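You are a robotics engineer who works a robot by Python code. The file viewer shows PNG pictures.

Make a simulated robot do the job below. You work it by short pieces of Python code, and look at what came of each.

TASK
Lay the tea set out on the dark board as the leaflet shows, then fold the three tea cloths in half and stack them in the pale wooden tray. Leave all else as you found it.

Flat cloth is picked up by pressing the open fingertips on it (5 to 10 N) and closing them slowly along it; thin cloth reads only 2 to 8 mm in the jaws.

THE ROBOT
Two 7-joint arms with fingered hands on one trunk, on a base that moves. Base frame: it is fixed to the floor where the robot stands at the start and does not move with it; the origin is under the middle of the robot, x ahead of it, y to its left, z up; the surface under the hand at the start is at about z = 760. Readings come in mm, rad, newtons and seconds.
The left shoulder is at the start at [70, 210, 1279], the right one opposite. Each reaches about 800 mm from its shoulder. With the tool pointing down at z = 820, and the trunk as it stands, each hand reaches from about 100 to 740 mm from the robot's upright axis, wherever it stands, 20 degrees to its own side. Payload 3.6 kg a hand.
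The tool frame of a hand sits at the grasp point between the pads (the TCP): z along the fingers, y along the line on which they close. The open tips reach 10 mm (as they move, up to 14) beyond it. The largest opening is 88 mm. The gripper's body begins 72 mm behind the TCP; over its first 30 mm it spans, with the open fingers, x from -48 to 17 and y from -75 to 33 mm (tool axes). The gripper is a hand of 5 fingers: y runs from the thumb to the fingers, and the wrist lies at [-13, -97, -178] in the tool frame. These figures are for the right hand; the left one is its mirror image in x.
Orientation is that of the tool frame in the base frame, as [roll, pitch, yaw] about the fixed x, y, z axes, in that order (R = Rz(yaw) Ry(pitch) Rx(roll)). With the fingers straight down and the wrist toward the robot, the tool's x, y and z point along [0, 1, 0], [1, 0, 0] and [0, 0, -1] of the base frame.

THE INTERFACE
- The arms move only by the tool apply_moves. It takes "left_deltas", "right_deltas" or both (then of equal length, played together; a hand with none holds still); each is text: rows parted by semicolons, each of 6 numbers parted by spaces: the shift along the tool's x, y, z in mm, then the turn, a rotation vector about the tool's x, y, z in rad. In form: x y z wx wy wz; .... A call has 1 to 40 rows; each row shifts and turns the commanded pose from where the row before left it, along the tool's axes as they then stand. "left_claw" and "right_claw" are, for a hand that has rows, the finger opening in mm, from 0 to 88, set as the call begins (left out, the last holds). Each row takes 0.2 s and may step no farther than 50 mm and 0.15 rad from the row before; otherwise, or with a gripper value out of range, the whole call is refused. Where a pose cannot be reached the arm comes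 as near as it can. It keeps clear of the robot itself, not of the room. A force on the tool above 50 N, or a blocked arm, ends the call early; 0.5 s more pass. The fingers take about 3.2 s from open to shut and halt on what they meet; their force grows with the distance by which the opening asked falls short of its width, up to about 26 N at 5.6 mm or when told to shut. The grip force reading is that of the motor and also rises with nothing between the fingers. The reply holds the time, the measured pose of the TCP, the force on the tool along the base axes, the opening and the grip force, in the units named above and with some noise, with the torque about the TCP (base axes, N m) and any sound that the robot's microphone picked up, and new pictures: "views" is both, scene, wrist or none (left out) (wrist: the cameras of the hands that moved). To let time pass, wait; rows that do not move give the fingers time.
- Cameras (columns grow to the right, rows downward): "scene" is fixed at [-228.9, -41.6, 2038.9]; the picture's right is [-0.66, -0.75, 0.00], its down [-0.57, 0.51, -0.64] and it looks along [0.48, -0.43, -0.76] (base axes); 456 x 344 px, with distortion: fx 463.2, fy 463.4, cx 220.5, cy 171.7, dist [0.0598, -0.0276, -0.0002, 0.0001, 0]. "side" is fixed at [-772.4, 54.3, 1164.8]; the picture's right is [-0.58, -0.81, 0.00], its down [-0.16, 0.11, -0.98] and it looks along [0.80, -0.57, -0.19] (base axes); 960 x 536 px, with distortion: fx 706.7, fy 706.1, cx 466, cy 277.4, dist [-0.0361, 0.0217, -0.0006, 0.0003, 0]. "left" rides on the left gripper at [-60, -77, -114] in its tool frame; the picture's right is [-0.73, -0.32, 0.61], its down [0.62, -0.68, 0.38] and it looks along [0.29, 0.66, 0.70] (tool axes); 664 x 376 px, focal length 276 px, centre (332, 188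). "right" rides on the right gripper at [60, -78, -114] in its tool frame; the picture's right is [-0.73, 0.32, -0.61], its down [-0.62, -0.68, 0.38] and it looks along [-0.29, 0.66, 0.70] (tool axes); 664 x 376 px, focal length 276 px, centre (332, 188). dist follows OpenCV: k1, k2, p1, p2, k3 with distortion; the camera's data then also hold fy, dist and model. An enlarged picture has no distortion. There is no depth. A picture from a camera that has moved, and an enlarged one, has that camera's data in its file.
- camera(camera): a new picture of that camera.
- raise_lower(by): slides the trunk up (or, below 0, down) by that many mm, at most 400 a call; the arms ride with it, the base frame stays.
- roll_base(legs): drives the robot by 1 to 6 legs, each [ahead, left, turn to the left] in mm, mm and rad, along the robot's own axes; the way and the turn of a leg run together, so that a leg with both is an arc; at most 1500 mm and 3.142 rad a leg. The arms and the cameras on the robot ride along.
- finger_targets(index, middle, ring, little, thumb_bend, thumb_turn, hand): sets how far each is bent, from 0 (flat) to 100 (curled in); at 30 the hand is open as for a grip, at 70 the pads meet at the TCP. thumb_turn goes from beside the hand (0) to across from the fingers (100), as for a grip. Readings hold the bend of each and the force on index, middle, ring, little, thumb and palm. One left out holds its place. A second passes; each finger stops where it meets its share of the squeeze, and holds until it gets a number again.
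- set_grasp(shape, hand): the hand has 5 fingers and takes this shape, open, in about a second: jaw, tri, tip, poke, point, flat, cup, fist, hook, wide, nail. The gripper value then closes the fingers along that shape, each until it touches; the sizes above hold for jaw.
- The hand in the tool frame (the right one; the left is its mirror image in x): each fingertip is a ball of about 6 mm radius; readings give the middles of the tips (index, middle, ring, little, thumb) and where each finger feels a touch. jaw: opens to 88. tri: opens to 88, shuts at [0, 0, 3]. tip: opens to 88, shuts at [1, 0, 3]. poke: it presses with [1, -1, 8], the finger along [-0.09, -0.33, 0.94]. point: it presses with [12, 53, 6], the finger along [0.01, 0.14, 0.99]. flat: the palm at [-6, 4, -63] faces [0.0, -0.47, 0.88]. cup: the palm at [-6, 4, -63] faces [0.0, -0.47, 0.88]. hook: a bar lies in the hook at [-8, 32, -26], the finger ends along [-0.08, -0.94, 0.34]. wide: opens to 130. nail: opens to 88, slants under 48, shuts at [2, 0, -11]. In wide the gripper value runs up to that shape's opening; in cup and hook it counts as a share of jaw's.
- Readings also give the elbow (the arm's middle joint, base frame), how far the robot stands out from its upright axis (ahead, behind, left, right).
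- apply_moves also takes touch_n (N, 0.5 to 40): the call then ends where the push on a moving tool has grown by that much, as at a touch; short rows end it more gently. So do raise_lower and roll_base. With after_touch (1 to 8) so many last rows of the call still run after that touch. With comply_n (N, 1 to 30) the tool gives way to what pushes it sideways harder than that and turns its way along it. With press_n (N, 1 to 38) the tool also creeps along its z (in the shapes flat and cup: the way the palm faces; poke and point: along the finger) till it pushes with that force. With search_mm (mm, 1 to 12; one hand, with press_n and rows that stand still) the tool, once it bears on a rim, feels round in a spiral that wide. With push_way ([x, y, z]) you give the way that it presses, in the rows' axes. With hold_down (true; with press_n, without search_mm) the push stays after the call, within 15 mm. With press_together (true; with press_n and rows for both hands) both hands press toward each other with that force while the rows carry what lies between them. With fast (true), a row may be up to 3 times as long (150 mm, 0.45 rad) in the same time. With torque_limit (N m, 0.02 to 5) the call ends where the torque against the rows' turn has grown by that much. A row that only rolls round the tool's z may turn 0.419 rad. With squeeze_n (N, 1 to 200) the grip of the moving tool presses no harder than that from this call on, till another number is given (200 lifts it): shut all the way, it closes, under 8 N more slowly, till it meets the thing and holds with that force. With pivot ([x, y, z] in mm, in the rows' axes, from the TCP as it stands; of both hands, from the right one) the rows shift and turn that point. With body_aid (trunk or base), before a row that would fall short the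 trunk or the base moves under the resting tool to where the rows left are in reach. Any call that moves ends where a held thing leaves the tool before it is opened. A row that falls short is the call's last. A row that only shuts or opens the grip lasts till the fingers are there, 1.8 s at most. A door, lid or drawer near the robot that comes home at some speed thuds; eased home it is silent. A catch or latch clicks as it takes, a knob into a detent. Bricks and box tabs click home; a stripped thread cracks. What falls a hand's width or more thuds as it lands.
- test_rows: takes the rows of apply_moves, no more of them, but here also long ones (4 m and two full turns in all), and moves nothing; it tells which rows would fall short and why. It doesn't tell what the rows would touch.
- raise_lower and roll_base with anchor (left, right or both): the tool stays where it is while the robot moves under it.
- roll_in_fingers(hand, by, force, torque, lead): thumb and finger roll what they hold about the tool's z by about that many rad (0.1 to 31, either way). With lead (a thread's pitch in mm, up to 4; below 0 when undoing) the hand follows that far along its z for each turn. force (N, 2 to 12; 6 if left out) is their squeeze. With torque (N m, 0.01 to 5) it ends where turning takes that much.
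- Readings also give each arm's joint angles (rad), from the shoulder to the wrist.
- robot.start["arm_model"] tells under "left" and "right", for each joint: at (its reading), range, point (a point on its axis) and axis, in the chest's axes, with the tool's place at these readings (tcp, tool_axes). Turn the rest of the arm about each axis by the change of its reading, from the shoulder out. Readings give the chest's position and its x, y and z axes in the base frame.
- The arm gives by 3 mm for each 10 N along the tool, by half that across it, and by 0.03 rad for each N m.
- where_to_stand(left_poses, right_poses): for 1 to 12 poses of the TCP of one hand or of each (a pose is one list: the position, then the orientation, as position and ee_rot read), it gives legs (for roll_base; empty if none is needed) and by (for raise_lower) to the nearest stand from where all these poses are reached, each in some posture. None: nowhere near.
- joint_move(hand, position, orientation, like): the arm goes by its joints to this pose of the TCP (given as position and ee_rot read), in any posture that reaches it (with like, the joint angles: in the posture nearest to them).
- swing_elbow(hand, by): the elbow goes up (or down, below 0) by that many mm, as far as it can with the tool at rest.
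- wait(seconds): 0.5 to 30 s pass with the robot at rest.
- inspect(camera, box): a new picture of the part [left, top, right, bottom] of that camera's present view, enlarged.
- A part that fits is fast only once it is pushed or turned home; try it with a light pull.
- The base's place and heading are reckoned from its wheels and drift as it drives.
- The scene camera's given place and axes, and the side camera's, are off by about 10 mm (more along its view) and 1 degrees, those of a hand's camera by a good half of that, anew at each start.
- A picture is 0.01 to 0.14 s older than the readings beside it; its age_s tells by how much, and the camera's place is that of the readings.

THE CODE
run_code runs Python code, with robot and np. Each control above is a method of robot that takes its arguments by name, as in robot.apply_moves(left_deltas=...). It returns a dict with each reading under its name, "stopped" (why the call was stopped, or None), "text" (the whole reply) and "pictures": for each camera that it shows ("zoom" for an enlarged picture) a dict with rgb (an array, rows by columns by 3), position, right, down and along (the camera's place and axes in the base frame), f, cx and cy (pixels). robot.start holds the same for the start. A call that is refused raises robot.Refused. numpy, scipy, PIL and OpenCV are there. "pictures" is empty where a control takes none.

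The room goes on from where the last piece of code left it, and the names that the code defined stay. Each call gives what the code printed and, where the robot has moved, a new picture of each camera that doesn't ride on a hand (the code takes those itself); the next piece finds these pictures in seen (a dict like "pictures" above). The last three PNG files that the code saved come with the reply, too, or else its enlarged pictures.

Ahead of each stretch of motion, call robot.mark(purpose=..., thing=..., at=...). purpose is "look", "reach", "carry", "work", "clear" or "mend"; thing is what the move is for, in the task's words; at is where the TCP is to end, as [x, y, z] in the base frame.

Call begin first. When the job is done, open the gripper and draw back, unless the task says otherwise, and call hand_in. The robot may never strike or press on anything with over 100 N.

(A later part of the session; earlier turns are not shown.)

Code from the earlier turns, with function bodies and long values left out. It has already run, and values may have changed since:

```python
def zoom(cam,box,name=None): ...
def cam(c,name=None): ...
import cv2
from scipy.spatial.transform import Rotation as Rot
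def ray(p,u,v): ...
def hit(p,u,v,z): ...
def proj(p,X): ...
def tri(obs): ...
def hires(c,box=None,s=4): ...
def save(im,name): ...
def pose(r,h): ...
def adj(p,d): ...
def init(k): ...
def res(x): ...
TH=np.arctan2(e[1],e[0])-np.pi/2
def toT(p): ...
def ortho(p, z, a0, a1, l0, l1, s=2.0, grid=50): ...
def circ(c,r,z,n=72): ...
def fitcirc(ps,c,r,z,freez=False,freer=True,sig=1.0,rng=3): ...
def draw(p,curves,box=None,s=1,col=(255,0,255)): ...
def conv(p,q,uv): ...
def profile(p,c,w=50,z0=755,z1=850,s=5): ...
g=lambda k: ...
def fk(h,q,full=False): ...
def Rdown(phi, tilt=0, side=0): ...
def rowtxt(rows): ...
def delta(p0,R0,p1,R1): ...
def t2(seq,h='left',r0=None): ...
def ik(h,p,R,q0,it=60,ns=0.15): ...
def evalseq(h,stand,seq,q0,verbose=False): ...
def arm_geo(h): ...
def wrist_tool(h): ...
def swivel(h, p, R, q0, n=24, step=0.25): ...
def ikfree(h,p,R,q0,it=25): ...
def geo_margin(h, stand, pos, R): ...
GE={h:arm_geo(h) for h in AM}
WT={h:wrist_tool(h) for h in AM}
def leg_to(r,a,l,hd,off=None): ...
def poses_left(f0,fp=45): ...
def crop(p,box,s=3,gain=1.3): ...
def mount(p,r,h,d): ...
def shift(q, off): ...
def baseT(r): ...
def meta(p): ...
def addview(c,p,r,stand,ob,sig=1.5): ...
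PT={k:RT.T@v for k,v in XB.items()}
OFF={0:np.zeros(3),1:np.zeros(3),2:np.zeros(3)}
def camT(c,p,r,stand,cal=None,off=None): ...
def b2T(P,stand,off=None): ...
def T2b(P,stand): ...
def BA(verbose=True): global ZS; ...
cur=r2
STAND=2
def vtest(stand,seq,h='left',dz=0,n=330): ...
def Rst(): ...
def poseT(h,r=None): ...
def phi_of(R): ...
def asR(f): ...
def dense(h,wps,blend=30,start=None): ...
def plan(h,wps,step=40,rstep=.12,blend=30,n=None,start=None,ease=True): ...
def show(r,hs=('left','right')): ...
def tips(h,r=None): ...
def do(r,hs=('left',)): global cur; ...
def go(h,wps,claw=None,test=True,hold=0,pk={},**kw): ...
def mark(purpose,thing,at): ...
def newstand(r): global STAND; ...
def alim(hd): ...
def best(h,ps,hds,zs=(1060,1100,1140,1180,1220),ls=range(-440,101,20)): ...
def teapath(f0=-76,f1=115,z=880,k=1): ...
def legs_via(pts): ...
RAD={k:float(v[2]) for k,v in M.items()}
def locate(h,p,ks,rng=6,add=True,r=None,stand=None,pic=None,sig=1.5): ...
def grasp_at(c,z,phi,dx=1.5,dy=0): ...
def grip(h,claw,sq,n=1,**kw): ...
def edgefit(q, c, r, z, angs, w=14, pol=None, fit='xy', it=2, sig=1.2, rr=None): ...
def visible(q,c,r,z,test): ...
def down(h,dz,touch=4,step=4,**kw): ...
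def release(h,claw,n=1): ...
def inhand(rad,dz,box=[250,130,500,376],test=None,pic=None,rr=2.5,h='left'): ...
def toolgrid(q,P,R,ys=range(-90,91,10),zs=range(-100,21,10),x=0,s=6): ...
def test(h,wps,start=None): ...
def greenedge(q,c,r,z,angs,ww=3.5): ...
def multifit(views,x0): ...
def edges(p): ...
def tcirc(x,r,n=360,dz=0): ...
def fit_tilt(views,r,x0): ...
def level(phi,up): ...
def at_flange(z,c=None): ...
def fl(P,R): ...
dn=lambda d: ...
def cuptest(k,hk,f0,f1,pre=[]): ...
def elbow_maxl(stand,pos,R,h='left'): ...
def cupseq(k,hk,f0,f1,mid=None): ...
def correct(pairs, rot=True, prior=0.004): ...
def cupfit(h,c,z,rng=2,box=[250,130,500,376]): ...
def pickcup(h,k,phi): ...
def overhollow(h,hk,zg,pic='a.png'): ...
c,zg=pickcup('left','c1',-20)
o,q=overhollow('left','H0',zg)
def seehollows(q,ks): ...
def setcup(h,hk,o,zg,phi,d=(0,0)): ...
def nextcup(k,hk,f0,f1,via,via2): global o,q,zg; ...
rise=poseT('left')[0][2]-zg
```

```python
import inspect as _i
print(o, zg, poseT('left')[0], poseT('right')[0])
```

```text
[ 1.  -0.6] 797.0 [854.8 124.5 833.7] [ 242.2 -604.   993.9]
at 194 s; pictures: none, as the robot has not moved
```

```python
setcup('left','H3',o,zg,0)
for k in PT: print(k,PT[k],RAD.get(k))
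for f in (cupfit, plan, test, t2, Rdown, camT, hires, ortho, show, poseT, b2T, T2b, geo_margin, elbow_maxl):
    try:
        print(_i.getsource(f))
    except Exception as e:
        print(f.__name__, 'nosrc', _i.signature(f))
```

```text
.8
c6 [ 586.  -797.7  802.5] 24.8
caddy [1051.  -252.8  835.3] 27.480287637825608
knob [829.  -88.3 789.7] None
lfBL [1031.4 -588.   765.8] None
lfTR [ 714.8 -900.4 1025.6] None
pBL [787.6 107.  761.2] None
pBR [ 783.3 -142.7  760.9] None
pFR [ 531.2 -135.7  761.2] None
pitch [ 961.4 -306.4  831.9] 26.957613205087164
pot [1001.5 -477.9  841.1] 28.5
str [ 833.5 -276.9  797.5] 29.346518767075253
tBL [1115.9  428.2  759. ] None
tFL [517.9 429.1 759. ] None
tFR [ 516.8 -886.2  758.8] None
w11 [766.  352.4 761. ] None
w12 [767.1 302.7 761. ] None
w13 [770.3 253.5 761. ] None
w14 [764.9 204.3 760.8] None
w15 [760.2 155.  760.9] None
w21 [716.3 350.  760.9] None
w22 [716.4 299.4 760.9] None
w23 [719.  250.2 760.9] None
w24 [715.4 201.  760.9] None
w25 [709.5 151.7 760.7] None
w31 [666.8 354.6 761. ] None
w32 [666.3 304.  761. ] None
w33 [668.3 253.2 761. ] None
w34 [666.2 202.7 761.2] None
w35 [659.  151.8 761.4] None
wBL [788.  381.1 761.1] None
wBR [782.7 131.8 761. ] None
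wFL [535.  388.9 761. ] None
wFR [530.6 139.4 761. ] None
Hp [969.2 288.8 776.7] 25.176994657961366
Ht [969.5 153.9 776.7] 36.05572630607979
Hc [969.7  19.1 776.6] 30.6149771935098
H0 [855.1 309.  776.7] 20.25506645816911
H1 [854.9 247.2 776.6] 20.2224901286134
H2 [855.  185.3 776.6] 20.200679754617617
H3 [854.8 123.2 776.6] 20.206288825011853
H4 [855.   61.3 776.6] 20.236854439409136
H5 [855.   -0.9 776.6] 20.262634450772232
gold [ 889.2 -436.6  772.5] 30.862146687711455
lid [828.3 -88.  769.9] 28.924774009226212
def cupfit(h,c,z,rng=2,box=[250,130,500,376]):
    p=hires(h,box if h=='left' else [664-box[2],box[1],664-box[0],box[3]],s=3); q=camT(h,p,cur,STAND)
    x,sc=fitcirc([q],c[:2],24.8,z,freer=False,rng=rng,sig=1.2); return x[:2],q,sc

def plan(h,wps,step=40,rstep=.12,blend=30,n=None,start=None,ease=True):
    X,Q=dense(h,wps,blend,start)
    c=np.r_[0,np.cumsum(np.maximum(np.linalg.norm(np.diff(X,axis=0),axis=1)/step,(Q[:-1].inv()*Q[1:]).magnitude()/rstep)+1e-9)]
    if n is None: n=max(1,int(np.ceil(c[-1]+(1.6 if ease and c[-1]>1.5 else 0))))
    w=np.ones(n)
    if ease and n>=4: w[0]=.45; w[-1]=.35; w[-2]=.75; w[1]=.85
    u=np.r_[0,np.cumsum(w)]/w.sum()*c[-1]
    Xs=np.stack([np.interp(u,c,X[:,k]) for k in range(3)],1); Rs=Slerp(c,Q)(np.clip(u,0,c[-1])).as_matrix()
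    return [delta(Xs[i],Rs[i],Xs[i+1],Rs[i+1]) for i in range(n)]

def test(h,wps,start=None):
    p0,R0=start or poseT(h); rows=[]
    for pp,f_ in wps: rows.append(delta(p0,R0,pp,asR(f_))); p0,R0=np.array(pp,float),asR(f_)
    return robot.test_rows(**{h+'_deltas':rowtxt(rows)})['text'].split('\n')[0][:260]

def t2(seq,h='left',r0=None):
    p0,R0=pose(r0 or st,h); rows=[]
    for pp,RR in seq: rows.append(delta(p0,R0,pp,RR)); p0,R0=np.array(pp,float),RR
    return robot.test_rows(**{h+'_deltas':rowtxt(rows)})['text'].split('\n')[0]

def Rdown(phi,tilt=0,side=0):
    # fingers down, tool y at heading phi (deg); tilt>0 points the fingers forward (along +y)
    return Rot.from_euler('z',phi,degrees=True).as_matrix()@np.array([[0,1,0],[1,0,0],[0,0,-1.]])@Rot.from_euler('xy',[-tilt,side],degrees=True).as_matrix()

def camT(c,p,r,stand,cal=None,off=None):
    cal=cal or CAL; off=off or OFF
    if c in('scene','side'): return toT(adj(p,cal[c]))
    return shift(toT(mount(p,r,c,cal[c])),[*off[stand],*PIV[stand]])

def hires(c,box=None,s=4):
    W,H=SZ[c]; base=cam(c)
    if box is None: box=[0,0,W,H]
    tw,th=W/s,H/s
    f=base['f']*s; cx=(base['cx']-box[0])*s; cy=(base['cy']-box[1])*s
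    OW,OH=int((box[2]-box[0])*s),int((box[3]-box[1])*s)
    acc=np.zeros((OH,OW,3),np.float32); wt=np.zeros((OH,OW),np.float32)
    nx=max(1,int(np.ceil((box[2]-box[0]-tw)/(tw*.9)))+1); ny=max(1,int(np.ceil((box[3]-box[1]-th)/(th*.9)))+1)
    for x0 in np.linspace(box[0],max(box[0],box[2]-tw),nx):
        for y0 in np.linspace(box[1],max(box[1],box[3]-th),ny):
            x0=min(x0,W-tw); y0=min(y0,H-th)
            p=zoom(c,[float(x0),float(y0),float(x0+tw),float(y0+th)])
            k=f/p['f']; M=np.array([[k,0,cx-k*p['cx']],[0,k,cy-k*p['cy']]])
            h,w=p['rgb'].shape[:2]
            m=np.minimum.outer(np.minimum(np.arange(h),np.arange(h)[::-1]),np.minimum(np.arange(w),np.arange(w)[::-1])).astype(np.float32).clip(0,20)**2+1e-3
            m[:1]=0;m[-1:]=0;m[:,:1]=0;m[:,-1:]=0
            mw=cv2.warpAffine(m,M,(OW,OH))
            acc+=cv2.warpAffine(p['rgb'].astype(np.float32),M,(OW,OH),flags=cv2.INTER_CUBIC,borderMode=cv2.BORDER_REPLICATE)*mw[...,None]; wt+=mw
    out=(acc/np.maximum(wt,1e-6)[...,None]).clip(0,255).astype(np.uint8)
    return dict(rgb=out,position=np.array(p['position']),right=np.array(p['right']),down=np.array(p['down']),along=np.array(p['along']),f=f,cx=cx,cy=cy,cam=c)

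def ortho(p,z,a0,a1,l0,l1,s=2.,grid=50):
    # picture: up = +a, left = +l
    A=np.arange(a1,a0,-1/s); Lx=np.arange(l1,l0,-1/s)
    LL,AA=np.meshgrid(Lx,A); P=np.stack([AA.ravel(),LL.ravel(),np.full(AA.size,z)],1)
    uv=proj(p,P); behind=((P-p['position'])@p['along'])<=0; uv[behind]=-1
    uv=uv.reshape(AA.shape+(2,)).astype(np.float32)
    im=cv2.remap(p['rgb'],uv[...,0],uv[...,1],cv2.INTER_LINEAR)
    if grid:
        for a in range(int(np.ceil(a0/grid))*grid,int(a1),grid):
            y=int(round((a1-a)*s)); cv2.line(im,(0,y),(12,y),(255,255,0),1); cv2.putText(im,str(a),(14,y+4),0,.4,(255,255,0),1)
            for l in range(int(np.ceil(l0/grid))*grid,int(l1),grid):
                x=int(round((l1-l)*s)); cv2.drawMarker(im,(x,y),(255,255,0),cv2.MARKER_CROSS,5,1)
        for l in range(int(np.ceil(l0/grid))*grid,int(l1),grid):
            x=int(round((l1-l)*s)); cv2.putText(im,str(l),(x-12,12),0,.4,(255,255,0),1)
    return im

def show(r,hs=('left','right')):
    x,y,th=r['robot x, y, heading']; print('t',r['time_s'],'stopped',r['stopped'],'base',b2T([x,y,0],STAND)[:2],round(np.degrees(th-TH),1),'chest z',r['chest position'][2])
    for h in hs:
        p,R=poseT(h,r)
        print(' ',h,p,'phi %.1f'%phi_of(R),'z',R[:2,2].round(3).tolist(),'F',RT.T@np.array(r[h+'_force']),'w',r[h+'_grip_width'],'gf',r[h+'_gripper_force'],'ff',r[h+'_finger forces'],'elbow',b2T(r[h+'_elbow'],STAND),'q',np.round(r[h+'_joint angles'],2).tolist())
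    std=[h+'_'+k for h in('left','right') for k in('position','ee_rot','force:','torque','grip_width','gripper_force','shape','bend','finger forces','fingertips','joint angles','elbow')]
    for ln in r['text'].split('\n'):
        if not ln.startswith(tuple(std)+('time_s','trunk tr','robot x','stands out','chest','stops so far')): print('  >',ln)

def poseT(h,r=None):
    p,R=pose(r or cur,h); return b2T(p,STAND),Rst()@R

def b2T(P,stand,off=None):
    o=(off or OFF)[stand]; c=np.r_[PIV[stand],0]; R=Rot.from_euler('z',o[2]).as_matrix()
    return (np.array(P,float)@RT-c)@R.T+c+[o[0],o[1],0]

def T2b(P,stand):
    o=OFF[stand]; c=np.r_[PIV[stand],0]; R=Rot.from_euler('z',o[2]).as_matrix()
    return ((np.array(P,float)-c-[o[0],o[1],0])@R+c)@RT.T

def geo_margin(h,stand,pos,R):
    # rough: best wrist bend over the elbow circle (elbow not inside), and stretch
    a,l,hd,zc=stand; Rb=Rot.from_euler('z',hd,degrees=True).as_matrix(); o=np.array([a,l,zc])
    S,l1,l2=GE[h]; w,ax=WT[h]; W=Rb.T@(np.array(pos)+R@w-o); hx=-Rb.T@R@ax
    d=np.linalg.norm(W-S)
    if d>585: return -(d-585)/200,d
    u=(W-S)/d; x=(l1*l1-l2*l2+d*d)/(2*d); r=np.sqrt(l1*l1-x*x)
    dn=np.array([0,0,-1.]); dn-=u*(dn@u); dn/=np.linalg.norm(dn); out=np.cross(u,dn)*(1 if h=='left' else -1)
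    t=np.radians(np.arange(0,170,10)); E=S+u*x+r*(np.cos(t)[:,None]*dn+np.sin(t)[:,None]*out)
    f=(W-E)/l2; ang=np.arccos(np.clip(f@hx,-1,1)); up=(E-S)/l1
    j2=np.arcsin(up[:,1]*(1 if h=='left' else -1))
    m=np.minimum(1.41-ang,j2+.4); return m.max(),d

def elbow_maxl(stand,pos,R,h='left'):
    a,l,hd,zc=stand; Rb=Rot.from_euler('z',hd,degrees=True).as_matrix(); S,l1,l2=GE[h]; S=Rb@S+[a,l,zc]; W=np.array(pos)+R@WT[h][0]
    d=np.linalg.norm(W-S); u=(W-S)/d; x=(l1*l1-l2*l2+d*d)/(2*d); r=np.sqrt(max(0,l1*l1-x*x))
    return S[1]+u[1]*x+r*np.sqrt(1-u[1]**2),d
at 196 s; pictures: scene, side
```

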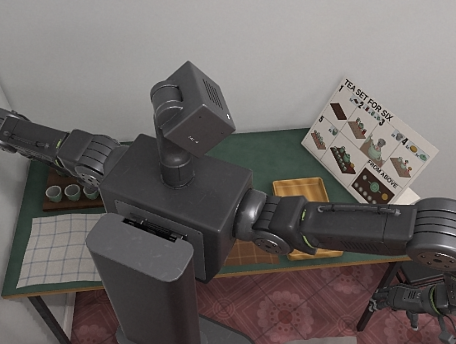

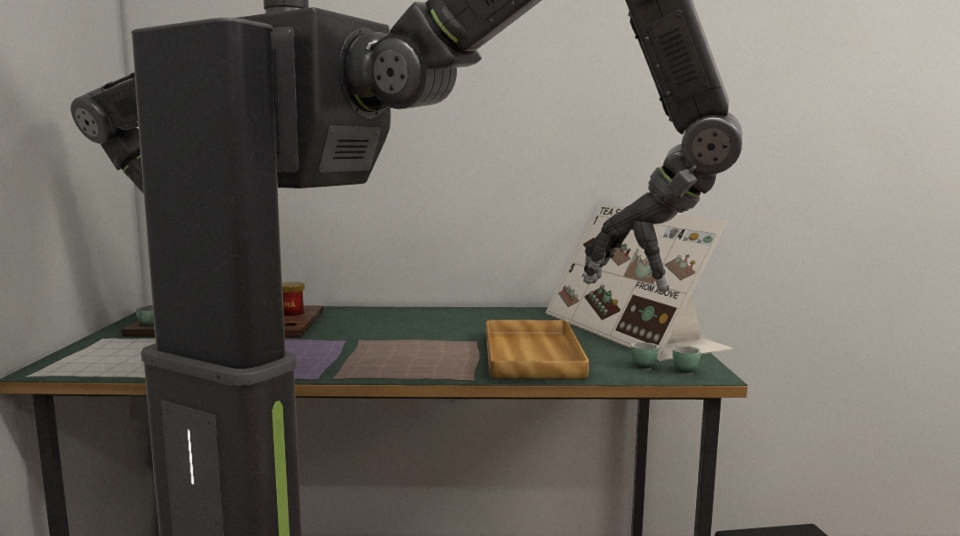

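```python
show(cur); print('rise',poseT('left')[0][2]-zg)
p=hires('left',[200,0,664,376],s=3); q=camT('left',p,cur,STAND)
save(draw(q,[circ(PT[k],RAD[k],PT[k][2],24) for k in RAD if k[0]=='H' and k[1].isdigit()]),'a.png')
print({k:PT[k].round(0).tolist() for k in PT if k[0] in 'cb'})
```

```text
t 196.1 stopped stopped in row 4 (left hand): the force on the tool changed by as much as was asked; the commanded pose now lies on the row's line, as far along as the tool got base [ 386.7 -108. ] -30.2 chest z 1266.5
  left [853.5 122.9 807.2] phi 0.4 z [-0.004, -0.005] F [-0.  -0.3 -0.5] w 41.4 gf 6.5 ff [3.7, 2.7, 0.1, 0.0, 6.5, 0.0] elbow [ 721.4  295.8 1228. ] q [0.21, 1.53, -1.35, 2.05, -0.19, -0.84, 2.18]
  right [ 242.2 -603.9  993.9] phi 54.5 z [0.002, -0.006] F [-0.6 -0.5  0.1] w 87.6 gf 0.0 ff [0.1, 0.0, 0.1, 0.1, 0.0, 0.0] elbow [ 197.  -542.9 1426. ] q [0.13, 2.21, -1.44, 1.86, -0.09, 1.0, 0.33]
  > left_touch: [[-5.7, 23.3, 3.5], [7.5, 23.0, 3.5], -, -, [0.1, -24.0, 1.1]]
  > left joints allow a turn about the tool's z of: [0.698, -0.873]
  > stopped in row 4 (left hand): the force on the tool changed by as much as was asked; the commanded pose now lies on the row's line, as far along as the tool got
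rise 10.200000000000045
{'bBL': [788.0, -169.0, 762.0], 'bBR': [782.0, -418.0, 761.0], 'bFL': [536.0, -161.0, 761.0], 'bFR': [531.0, -411.0, 761.0], 'c1': [1013.0, -118.0, 802.0], 'c2': [974.0, -228.0, 802.0], 'c3': [899.0, -178.0, 802.0], 'c4': [839.0, -353.0, 802.0], 'c5': [611.0, -728.0, 802.0], 'c6': [586.0, -798.0, 803.0], 'caddy': [1051.0, -253.0, 835.0]}
at 196 s; pictures: a.png
```

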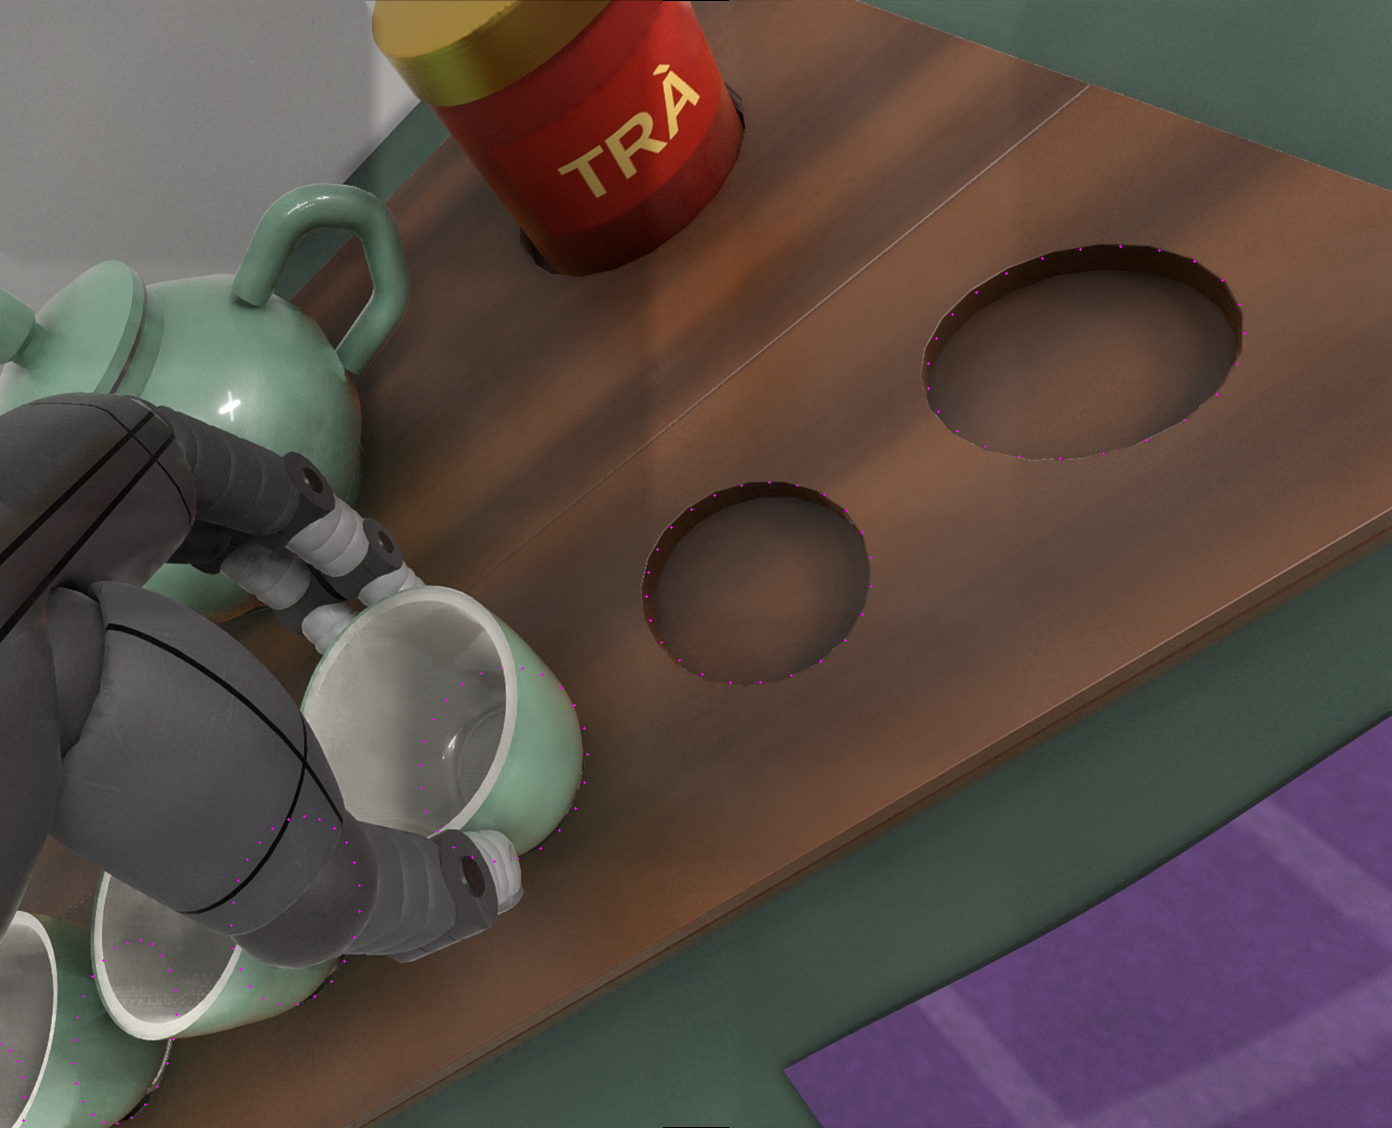

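```python
def cupseq2(f0,f1):
    s=[((560,-660,900),f0+20)]
    for k,hk in(('c5','H4'),('c6','H5')):
        c=PT[k]; H=PT[hk]
        s+=[((c[0],c[1],845),f0),((c[0],c[1],795),f0),((c[0],c[1],855),f0),((740,-480,865),f0*.6+f1*.4),((840,-150,860),f0*.2+f1*.8),((H[0],H[1],855),f1),((H[0],H[1],802),f1),((H[0],H[1],850),f1),((740,-480,865),f0*.6+f1*.4)]
    return s
for st_ in [(395,-110,-12),(395,-110,-6),(395,-110,0),(380,-110,0),(395,-110,5)]:
  for f0,f1 in[(-30,25),(-30,40)]:
    print(st_,f0,f1,vtest(st_,cupseq2(f0,f1),'right',n=200))
print(GE,WT,cur['chest position'])
```

```text
(395, -110, -12) -30 25 right hand would fall short: row 8 (row 8: the arm would meet the robot's body; short by 35.0 mm and 0.0 rad; another posture of the arm reaches the last pose; with body_aid the robot looks for a plac
(395, -110, -12) -30 40 right hand would fall short: row 8 (row 8: the arm would meet the robot's body; short by 9.0 mm and 0.0 rad; another posture of the arm reaches the last pose; with body_aid the robot looks for a place
(395, -110, -6) -30 25 right hand would fall short: row 12 (row 12: joint 3 at its end (1 is at the shoulder); short by 46.0 mm and 0.0 rad; another posture of the arm reaches the last pose; with body_aid the robot looks fo
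(395, -110, -6) -30 40 right hand would fall short: row 12 (row 12: joint 3 at its end (1 is at the shoulder); short by 45.0 mm and 0.0 rad; another posture of the arm reaches the last pose; with body_aid the robot looks fo
(395, -110, 0) -30 25 right hand would fall short: row 14, 15, 16, 17, 18, 19 (row 14: joint 2, 7 at its end (1 is at the shoulder); short by 219.0 mm and 0.227 rad; another posture of the arm reaches the last pose; with b
(395, -110, 0) -30 40 right hand would fall short: row 14, 15, 16, 17, 18, 19 (row 14: joint 2, 7 at its end (1 is at the shoulder); short by 178.0 mm and 0.227 rad; another posture of the arm reaches the last pose; with b
(380, -110, 0) -30 25 right hand would fall short: row 14, 15, 16, 17, 18, 19 (row 14: joint 2, 7 at its end (1 is at the shoulder); short by 221.0 mm and 0.227 rad; another posture of the arm reaches the last pose; with b
(380, -110, 0) -30 40 right hand would fall short: row 14, 15, 16, 17, 18, 19 (row 14: joint 2, 7 at its end (1 is at the shoulder); short by 179.0 mm and 0.227 rad; another posture of the arm reaches the last pose; with b
(395, -110, 5) -30 25 right hand would fall short: row 6, 7, 8, 9, 10, 15, 16, 17, 18, 19 (row 6: joint 1, 5 at its end (1 is at the shoulder); short by 284.0 mm and 0.314 rad; another posture of the arm reaches the last p
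(395, -110, 5) -30 40 right hand would fall short: row 6, 7, 8, 9, 10, 15, 16, 17, 18, 19 (row 6: joint 1, 5 at its end (1 is at the shoulder); short by 267.0 mm and 0.384 rad; another posture of the arm reaches the last p
{'left': (array([ 67.7, 213. ,  -0.2]), np.float64(308.10550141144836), np.float64(292.7454013302344)), 'right': (array([  67.7, -207.6,    0.7]), np.float64(308.1360251577215), np.float64(292.6603833797803))} {'left': (array([  12.6,  -96.9, -177.9]), array([ 0. , -0.6, -0.8])), 'right': (array([ -12.7,  -96.8, -177.9]), array([ 0. , -0.6, -0.8]))} [252.5, -312.7, 1266.5]
at 196 s; pictures: scene, side
```

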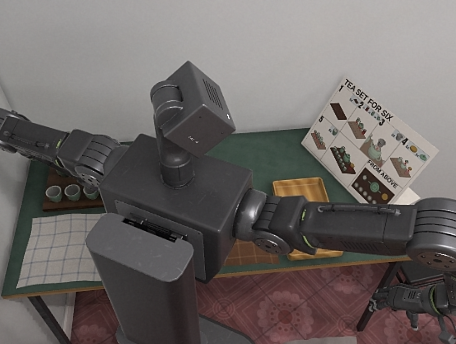

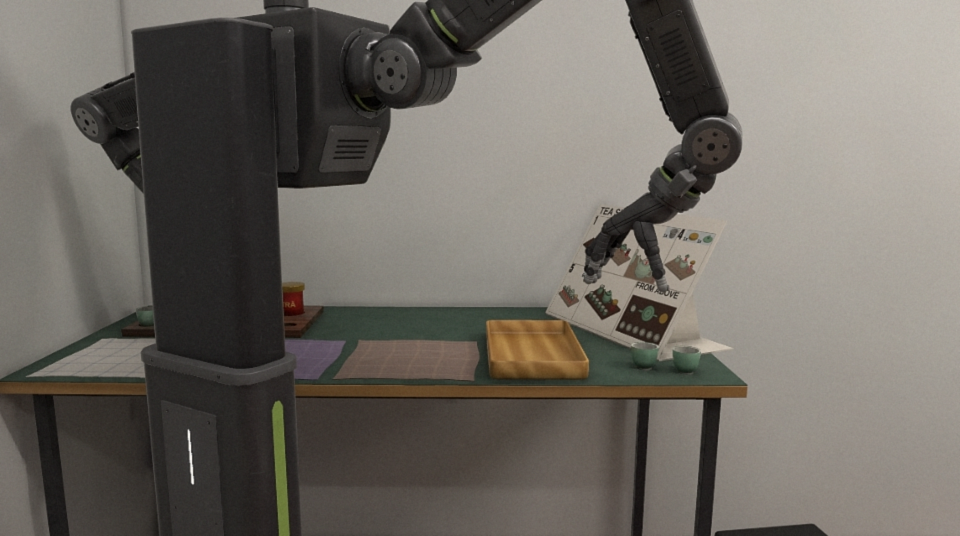

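```python
import re
for hd in(-9,-6,-3,0):
  for a_ in (370,400):
   for dz in (0,-50):
    out=[]
    for f0 in(-45,-30,-15,0):
        t=vtest((a_,-112,hd),cupseq2(f0,35)[:-1],'right',dz=dz,n=400)
        m=re.search(r'\((row \d+: [^;(]*)',t)
        out.append('OK' if t.startswith('every') else m.group(1)[4:22] if m else t[:30])
    print(hd,a_,dz,out)
```

```text
-9 370 0 ['8: the arm would m', '8: the arm would m', '8: the arm would m', '5: joint 1 at its ']
-9 370 -50 ['OK', 'OK', '12: joint 3, 5 at ', '12: joint 3, 5 at ']
-9 400 0 ['OK', 'OK', 'OK', '11: joint 3, 5 at ']
-9 400 -50 ['OK', 'OK', 'OK', '12: joint 3, 5 at ']
-6 370 0 ['OK', '12: joint 3 at its', 'OK', '11: joint 3, 5 at ']
-6 370 -50 ['OK', 'OK', 'OK', 'OK']
-6 400 0 ['12: joint 7 at its', '12: joint 3 at its', 'OK', 'OK']
-6 400 -50 ['OK', 'OK', 'OK', 'OK']
-3 370 0 ['12: joint 7 at its', '12: joint 3 at its', 'OK', 'OK']
-3 370 -50 ['OK', 'OK', 'OK', 'OK']
-3 400 0 ['12: joint 3, 7 at ', '12: joint 3 at its', 'OK', 'OK']
-3 400 -50 ['OK', 'OK', 'OK', 'OK']
0 370 0 ['12: joint 3, 7 at ', '12: joint 3 at its', 'OK', 'OK']
0 370 -50 ['OK', 'OK', 'OK', 'OK']
0 400 0 ['12: joint 3, 7 at ', '14: joint 2, 7 at ', 'OK', 'OK']
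0 400 -50 ['OK', 'OK', 'OK', 'OK']
at 196 s; pictures: scene, side
```

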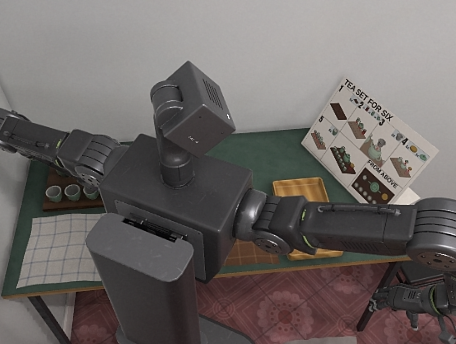

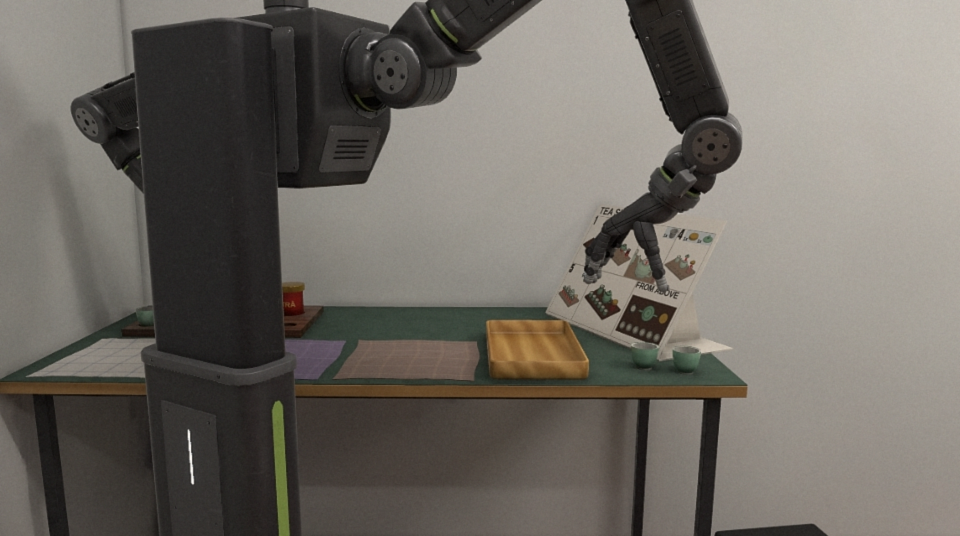

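```python
def rows2(wl,wr,hold=0,**pk):
    n=pk.pop('n',None) or max(len(plan('left',wl,**pk)),len(plan('right',wr,**pk)))
    return {'left_deltas':rowtxt(plan('left',wl,n=n,**pk)+[np.zeros(6)]*hold),'right_deltas':rowtxt(plan('right',wr,n=n,**pk)+[np.zeros(6)]*hold)}
def go2(wl,wr,cl=None,cr=None,hold=0,pk={},**kw):
    a=rows2(wl,wr,hold,**dict(pk)); tx=robot.test_rows(**a)['text']
    if not tx.startswith('every'): print('NOT RUN:',tx[:600]); raise RuntimeError('reach')
    if cl is not None: a['left_claw']=cl
    if cr is not None: a['right_claw']=cr
    return do(robot.apply_moves(**a,**kw),('left','right'))
def standT():
    x,y,th=cur['robot x, y, heading']; return np.r_[b2T([x,y,0],STAND)[:2],np.degrees(th-TH+OFF[STAND][2])]
def pre(stand,pos,phi):
    # where a pose that is wanted at a later stand lies now
    s=standT(); d=s[2]-stand[2]; R=Rot.from_euler('z',d,degrees=True).as_matrix()
    return R@(np.array(pos,float)-[stand[0],stand[1],0])+[s[0],s[1],0], (phi+d if np.isscalar(phi) else R@phi)
S1=(387,-108,-4); print(standT())
pl=pre(S1,(635,76,815),0); pr=pre(S1,(606,-726,852),-15); print(pl,pr)
P_,R_=poseT('left')
wl=[(P_+[0,0,40],0),((790,50,858),-10),((720,-25,845),-22),pl]
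wr=[((270,-680,960),10),pr]
print(robot.test_rows(**rows2(wl,wr,blend=20))['text'][:300])
mark('clear','cup',P_+[0,0,36]); release('left',64)
go('left',[(P_+[0,0,38],0)],pk=dict(step=20))
mark('reach','cup',(611,-728,797))
do(robot.set_grasp(shape='tri',hand='right'),('right',))
go2(wl[1:],wr,cl=40,cr=66,pk=dict(blend=25))
def elbow_at(stand,h='left'):
    s=standT(); R=Rot.from_euler('z',stand[2]-s[2],degrees=True).as_matrix()
    return R@(b2T(cur[h+'_elbow'],STAND)-[s[0],s[1],0])+[stand[0],stand[1],0]
print(elbow_at(S1),elbow_at(S1,'right'))
```

```text
[ 386.7 -108.   -30. ]
(array([690.3, -51.6, 815. ]), np.float64(-26.04745000217326)) (array([ 312. , -759.4,  852. ]), np.float64(-41.047450002173264))
every row is in reach
left fingertips at the last pose, as now bent (base frame): [[535.0, -470.0, 810.0], [548.0, -463.0, 811.0], [546.0, -429.0, 869.0], [554.0, -424.0, 873.0], [515.0, -418.0, 812.0]]
right fingertips at the last pose, as now bent (base frame): [[-178.0, -843.0, 850.0], [-191.0, -
t 197.9 stopped None base [ 386.7 -108. ] -30.2 chest z 1266.6
  left [854.  123.5 806.9] phi 0.4 z [-0.006, -0.003] F [ 0.1 -0.1 -0.5] w 62.8 gf 0.1 ff [0.1, 0.0, 0.0, 0.1, 0.0, 0.1] elbow [ 721.4  295.8 1228. ] q [0.21, 1.53, -1.35, 2.05, -0.2, -0.84, 2.18]
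  > left_mean force: [0.04, -0.01, -0.01]
  > right_mean force: [-0.47, 0.12, 0.38]
  > left joints allow a turn about the tool's z of: [0.698, -0.873]
t 199.1 stopped None base [ 386.7 -108. ] -30.2 chest z 1266.6
  left [853.4 123.3 845.6] phi -0.4 z [0.006, -0.003] F [-0.5 -0.5 -0.1] w 62.8 gf 0.1 ff [0.1, 0.0, 0.0, 0.0, 0.0, 0.0] elbow [ 717.3  301.5 1262. ] q [0.22, 1.64, -1.33, 2.17, -0.16, -0.84, 2.16]
  > left joints allow a turn about the tool's z of: [0.698, -0.698]
t 200.0 stopped None base [ 386.7 -108. ] -30.2 chest z 1266.6
  right [ 242.  -604.1  993.9] phi 54.5 z [0.002, -0.006] F [-0.3 -0.3  0.3] w 86.5 gf 0.1 ff [0.1, 0.1, 0.0, 0.1, 0.0, 0.1] elbow [ 197.  -542.9 1426. ] q [0.13, 2.21, -1.44, 1.86, -0.09, 1.0, 0.33]
t 204.6 stopped None base [ 386.7 -108. ] -30.2 chest z 1267.0
  left [690.1 -52.5 814.8] phi -26.0 z [0.003, 0.009] F [-2.2  0.  -1.3] w 40.2 gf 0.1 ff [0.1, 0.1, 0.0, 0.0, 0.0, 0.1] elbow [ 708.7  252.  1105. ] q [0.14, 1.1, -1.47, 2.36, -0.43, -1.31, 1.71]
  right [ 312.  -761.3  852. ] phi -41.0 z [0.004, -0.001] F [-1.3  0.1  3.8] w 64.4 gf 0.1 ff [0.0, 0.0, 0.1, 0.0, 0.1, 0.0] elbow [ 170.6 -578.1 1287. ] q [0.64, 1.76, -1.78, 1.57, 1.25, 0.22, 0.46]
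  > left joints allow a turn about the tool's z of: [1.571, -0.175]
  > right joints allow a turn about the tool's z of: [0.0, 0.0]
[ 518.3  356.9 1105. ] [ 399.4 -625.2 1287. ]
at 205 s; pictures: scene, side
```

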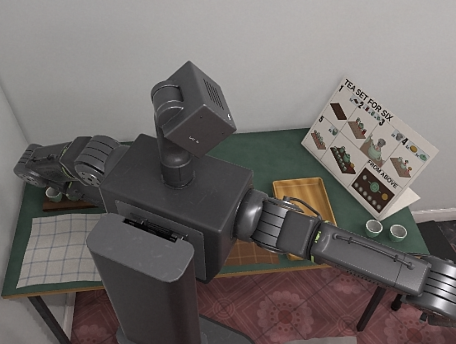

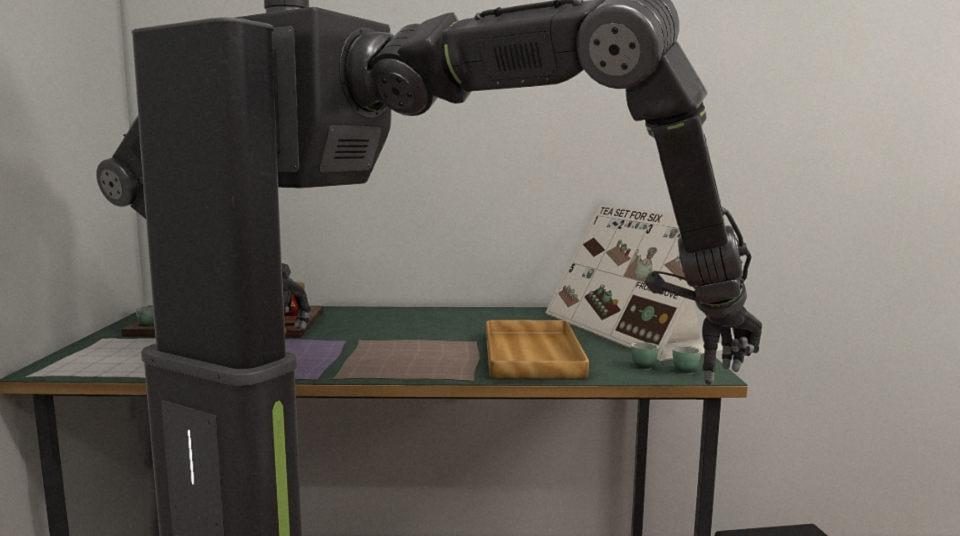

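```python
for f0 in (-30,-15,-5):
    print(f0,vtest(S1,cupseq2(f0,35)[1:-1],'right',n=300))
pR0=hires('right',s=3); rR0=cur; sR0=STAND; qR0=camT('right',pR0,cur,STAND)
pL0=hires('left',s=3); qL0=camT('left',pL0,cur,STAND)
save(cv2.resize(pR0['rgb'],None,fx=.6,fy=.6,interpolation=cv2.INTER_AREA),'a.png'); save(cv2.resize(pL0['rgb'],None,fx=.6,fy=.6,interpolation=cv2.INTER_AREA),'b.png')
print(robot.start['arm_model']['right'])
```

```text
-30 right hand would fall short: row 11 (row 11: joint 3 at its end (1 is at the shoulder); short by 44.0 mm and 0.0 rad; another posture of the arm reaches the last pose; with body_aid the robot looks for a place from which the rows are in reach)
-15 every row is in reach
-5 every row is in reach
{'at': [0.20996, 2.13175, -1.48807, 1.60972, 0.6737, 0.61244, 1.03882], 'range': [[-1.15192, 2.96706], [-0.40143, 2.56563], [-2.56563, 2.56563], [0.03491, 2.51327], [-2.86234, 2.86234], [-1.41372, 1.41372], [-3.00197, 3.00197]], 'point': [[67.7, -139.7, 0.6], [67.7, -207.6, 0.7], [57.4, -285.4, 48.7], [40.9, -482.5, 137.3], [62.4, -554.2, 74.6], [114.4, -652.9, -89.0], [147.6, -653.0, -132.8]], 'axis': [[0.0, -1.0, 0.0021], [-0.9777, -0.0004, -0.2101], [-0.1118, -0.8457, 0.5219], [0.9596, 0.0446, 0.2778], [0.2623, -0.4985, -0.8262], [0.6865, -0.5053, 0.5229], [0.6045, -0.003, -0.7966]], 'slides': [False, False, False, False, False, False, False], 'tcp': [211.8, -640.9, -266.6], 'tool_axes': [[0.0, 1.0, -0.0037], [1.0, 0.0, 0.0033], [0.0033, -0.0037, -1.0]]}
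at 205 s; pictures: scene, side, a.png, b.png
```

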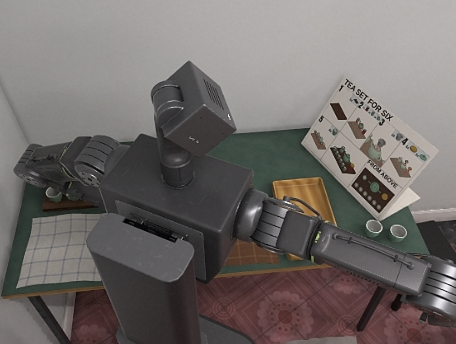

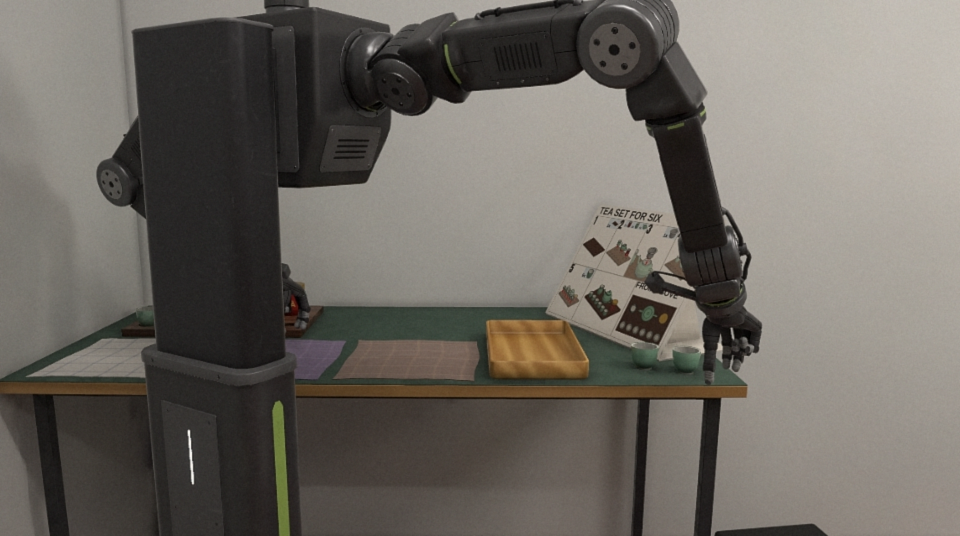

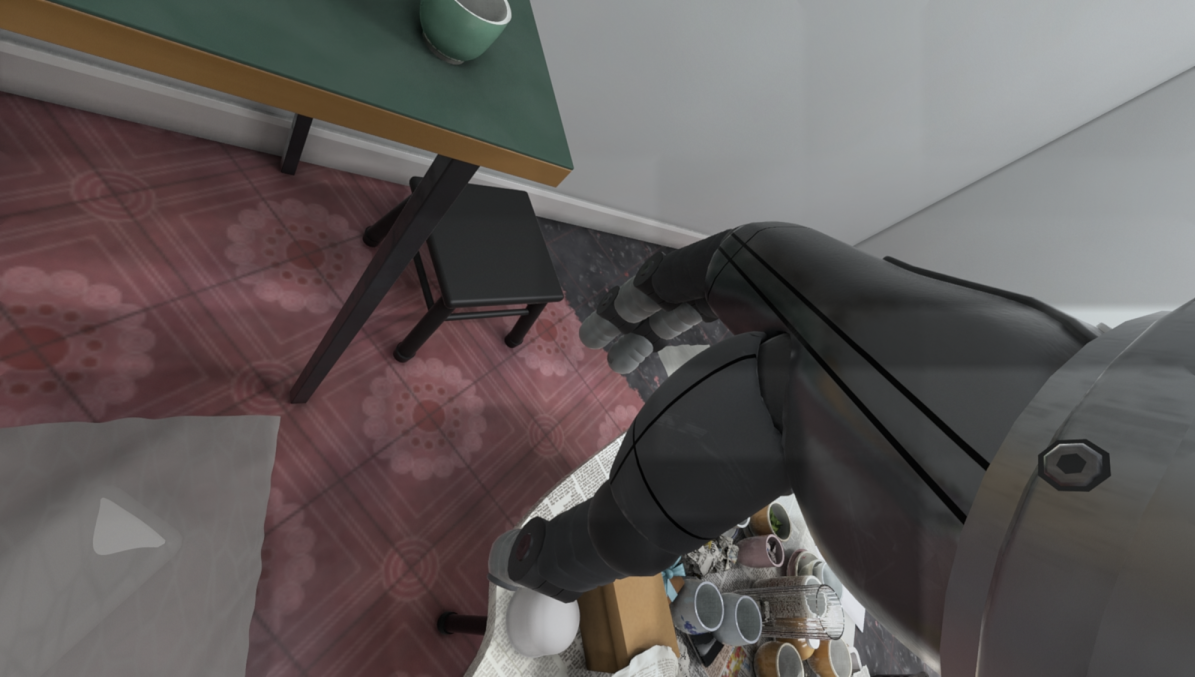

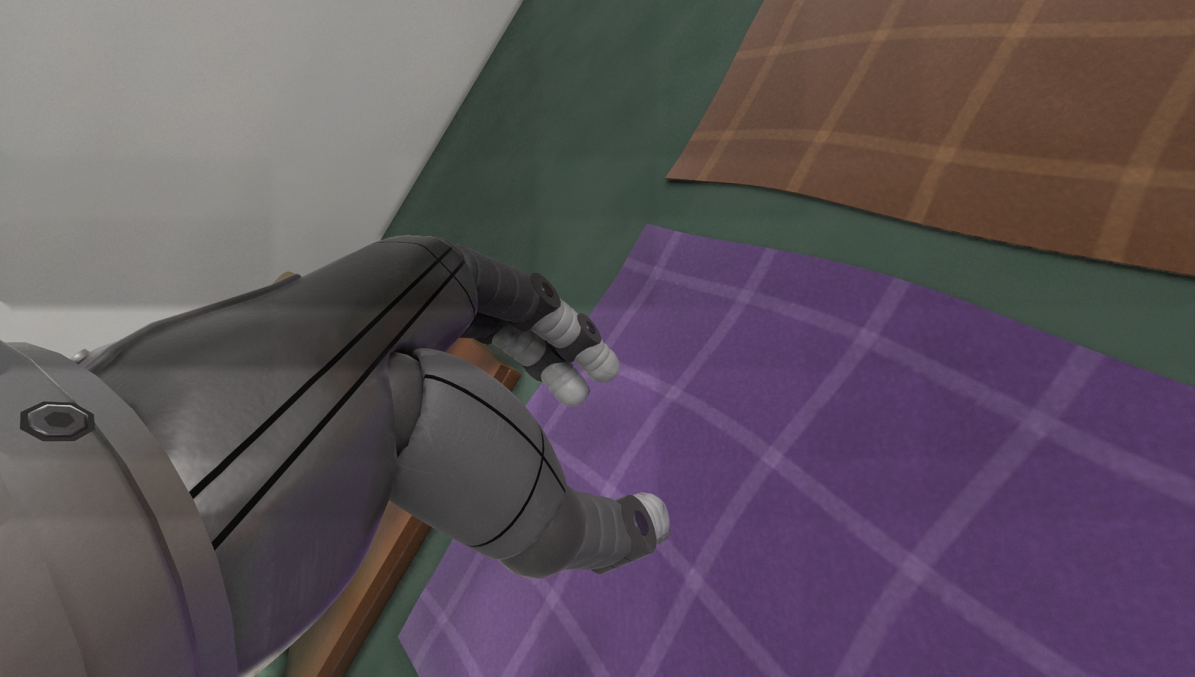

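```python
r=robot.roll_base(legs=legs_via([S1])); newstand(r); do(r,('left','right'))
pR1=hires('right',s=3); qR1=camT('right',pR1,cur,STAND)
pL1=hires('left',s=3); qL1=camT('left',pL1,cur,STAND)
im=draw(qR1,[circ(PT[k],24.8,802.5,24) for k in('c5','c6')]); save(im,'a.png')
save(draw(qL1,[np.array([PT[k] for k in PT if k[0] in 'pbw' and k not in('pot','pitch')])]),'b.png')
```

```text
t 206.4 stopped None base [ 385.8 -105.5] -4.4 chest z 1267.0
  left [635.8  73.6 814.9] phi 0.0 z [-0.002, 0.009] F [-1.8 -1.2 -1.1] w 40.2 gf 0.2 ff [0.1, 0.0, 0.0, 0.0, 0.0, 0.1] elbow [ 519.   355.2 1105. ] q [0.14, 1.1, -1.47, 2.36, -0.43, -1.31, 1.71]
  right [ 605.6 -729.6  852. ] phi -15.1 z [0.0, 0.002] F [-1.2 -0.2  3.9] w 64.4 gf 0.0 ff [0.0, 0.1, 0.0, 0.0, 0.0, 0.1] elbow [ 398.5 -626.6 1287. ] q [0.63, 1.76, -1.77, 1.57, 1.24, 0.22, 0.48]
at 206 s; pictures: scene, side, a.png, b.png
```

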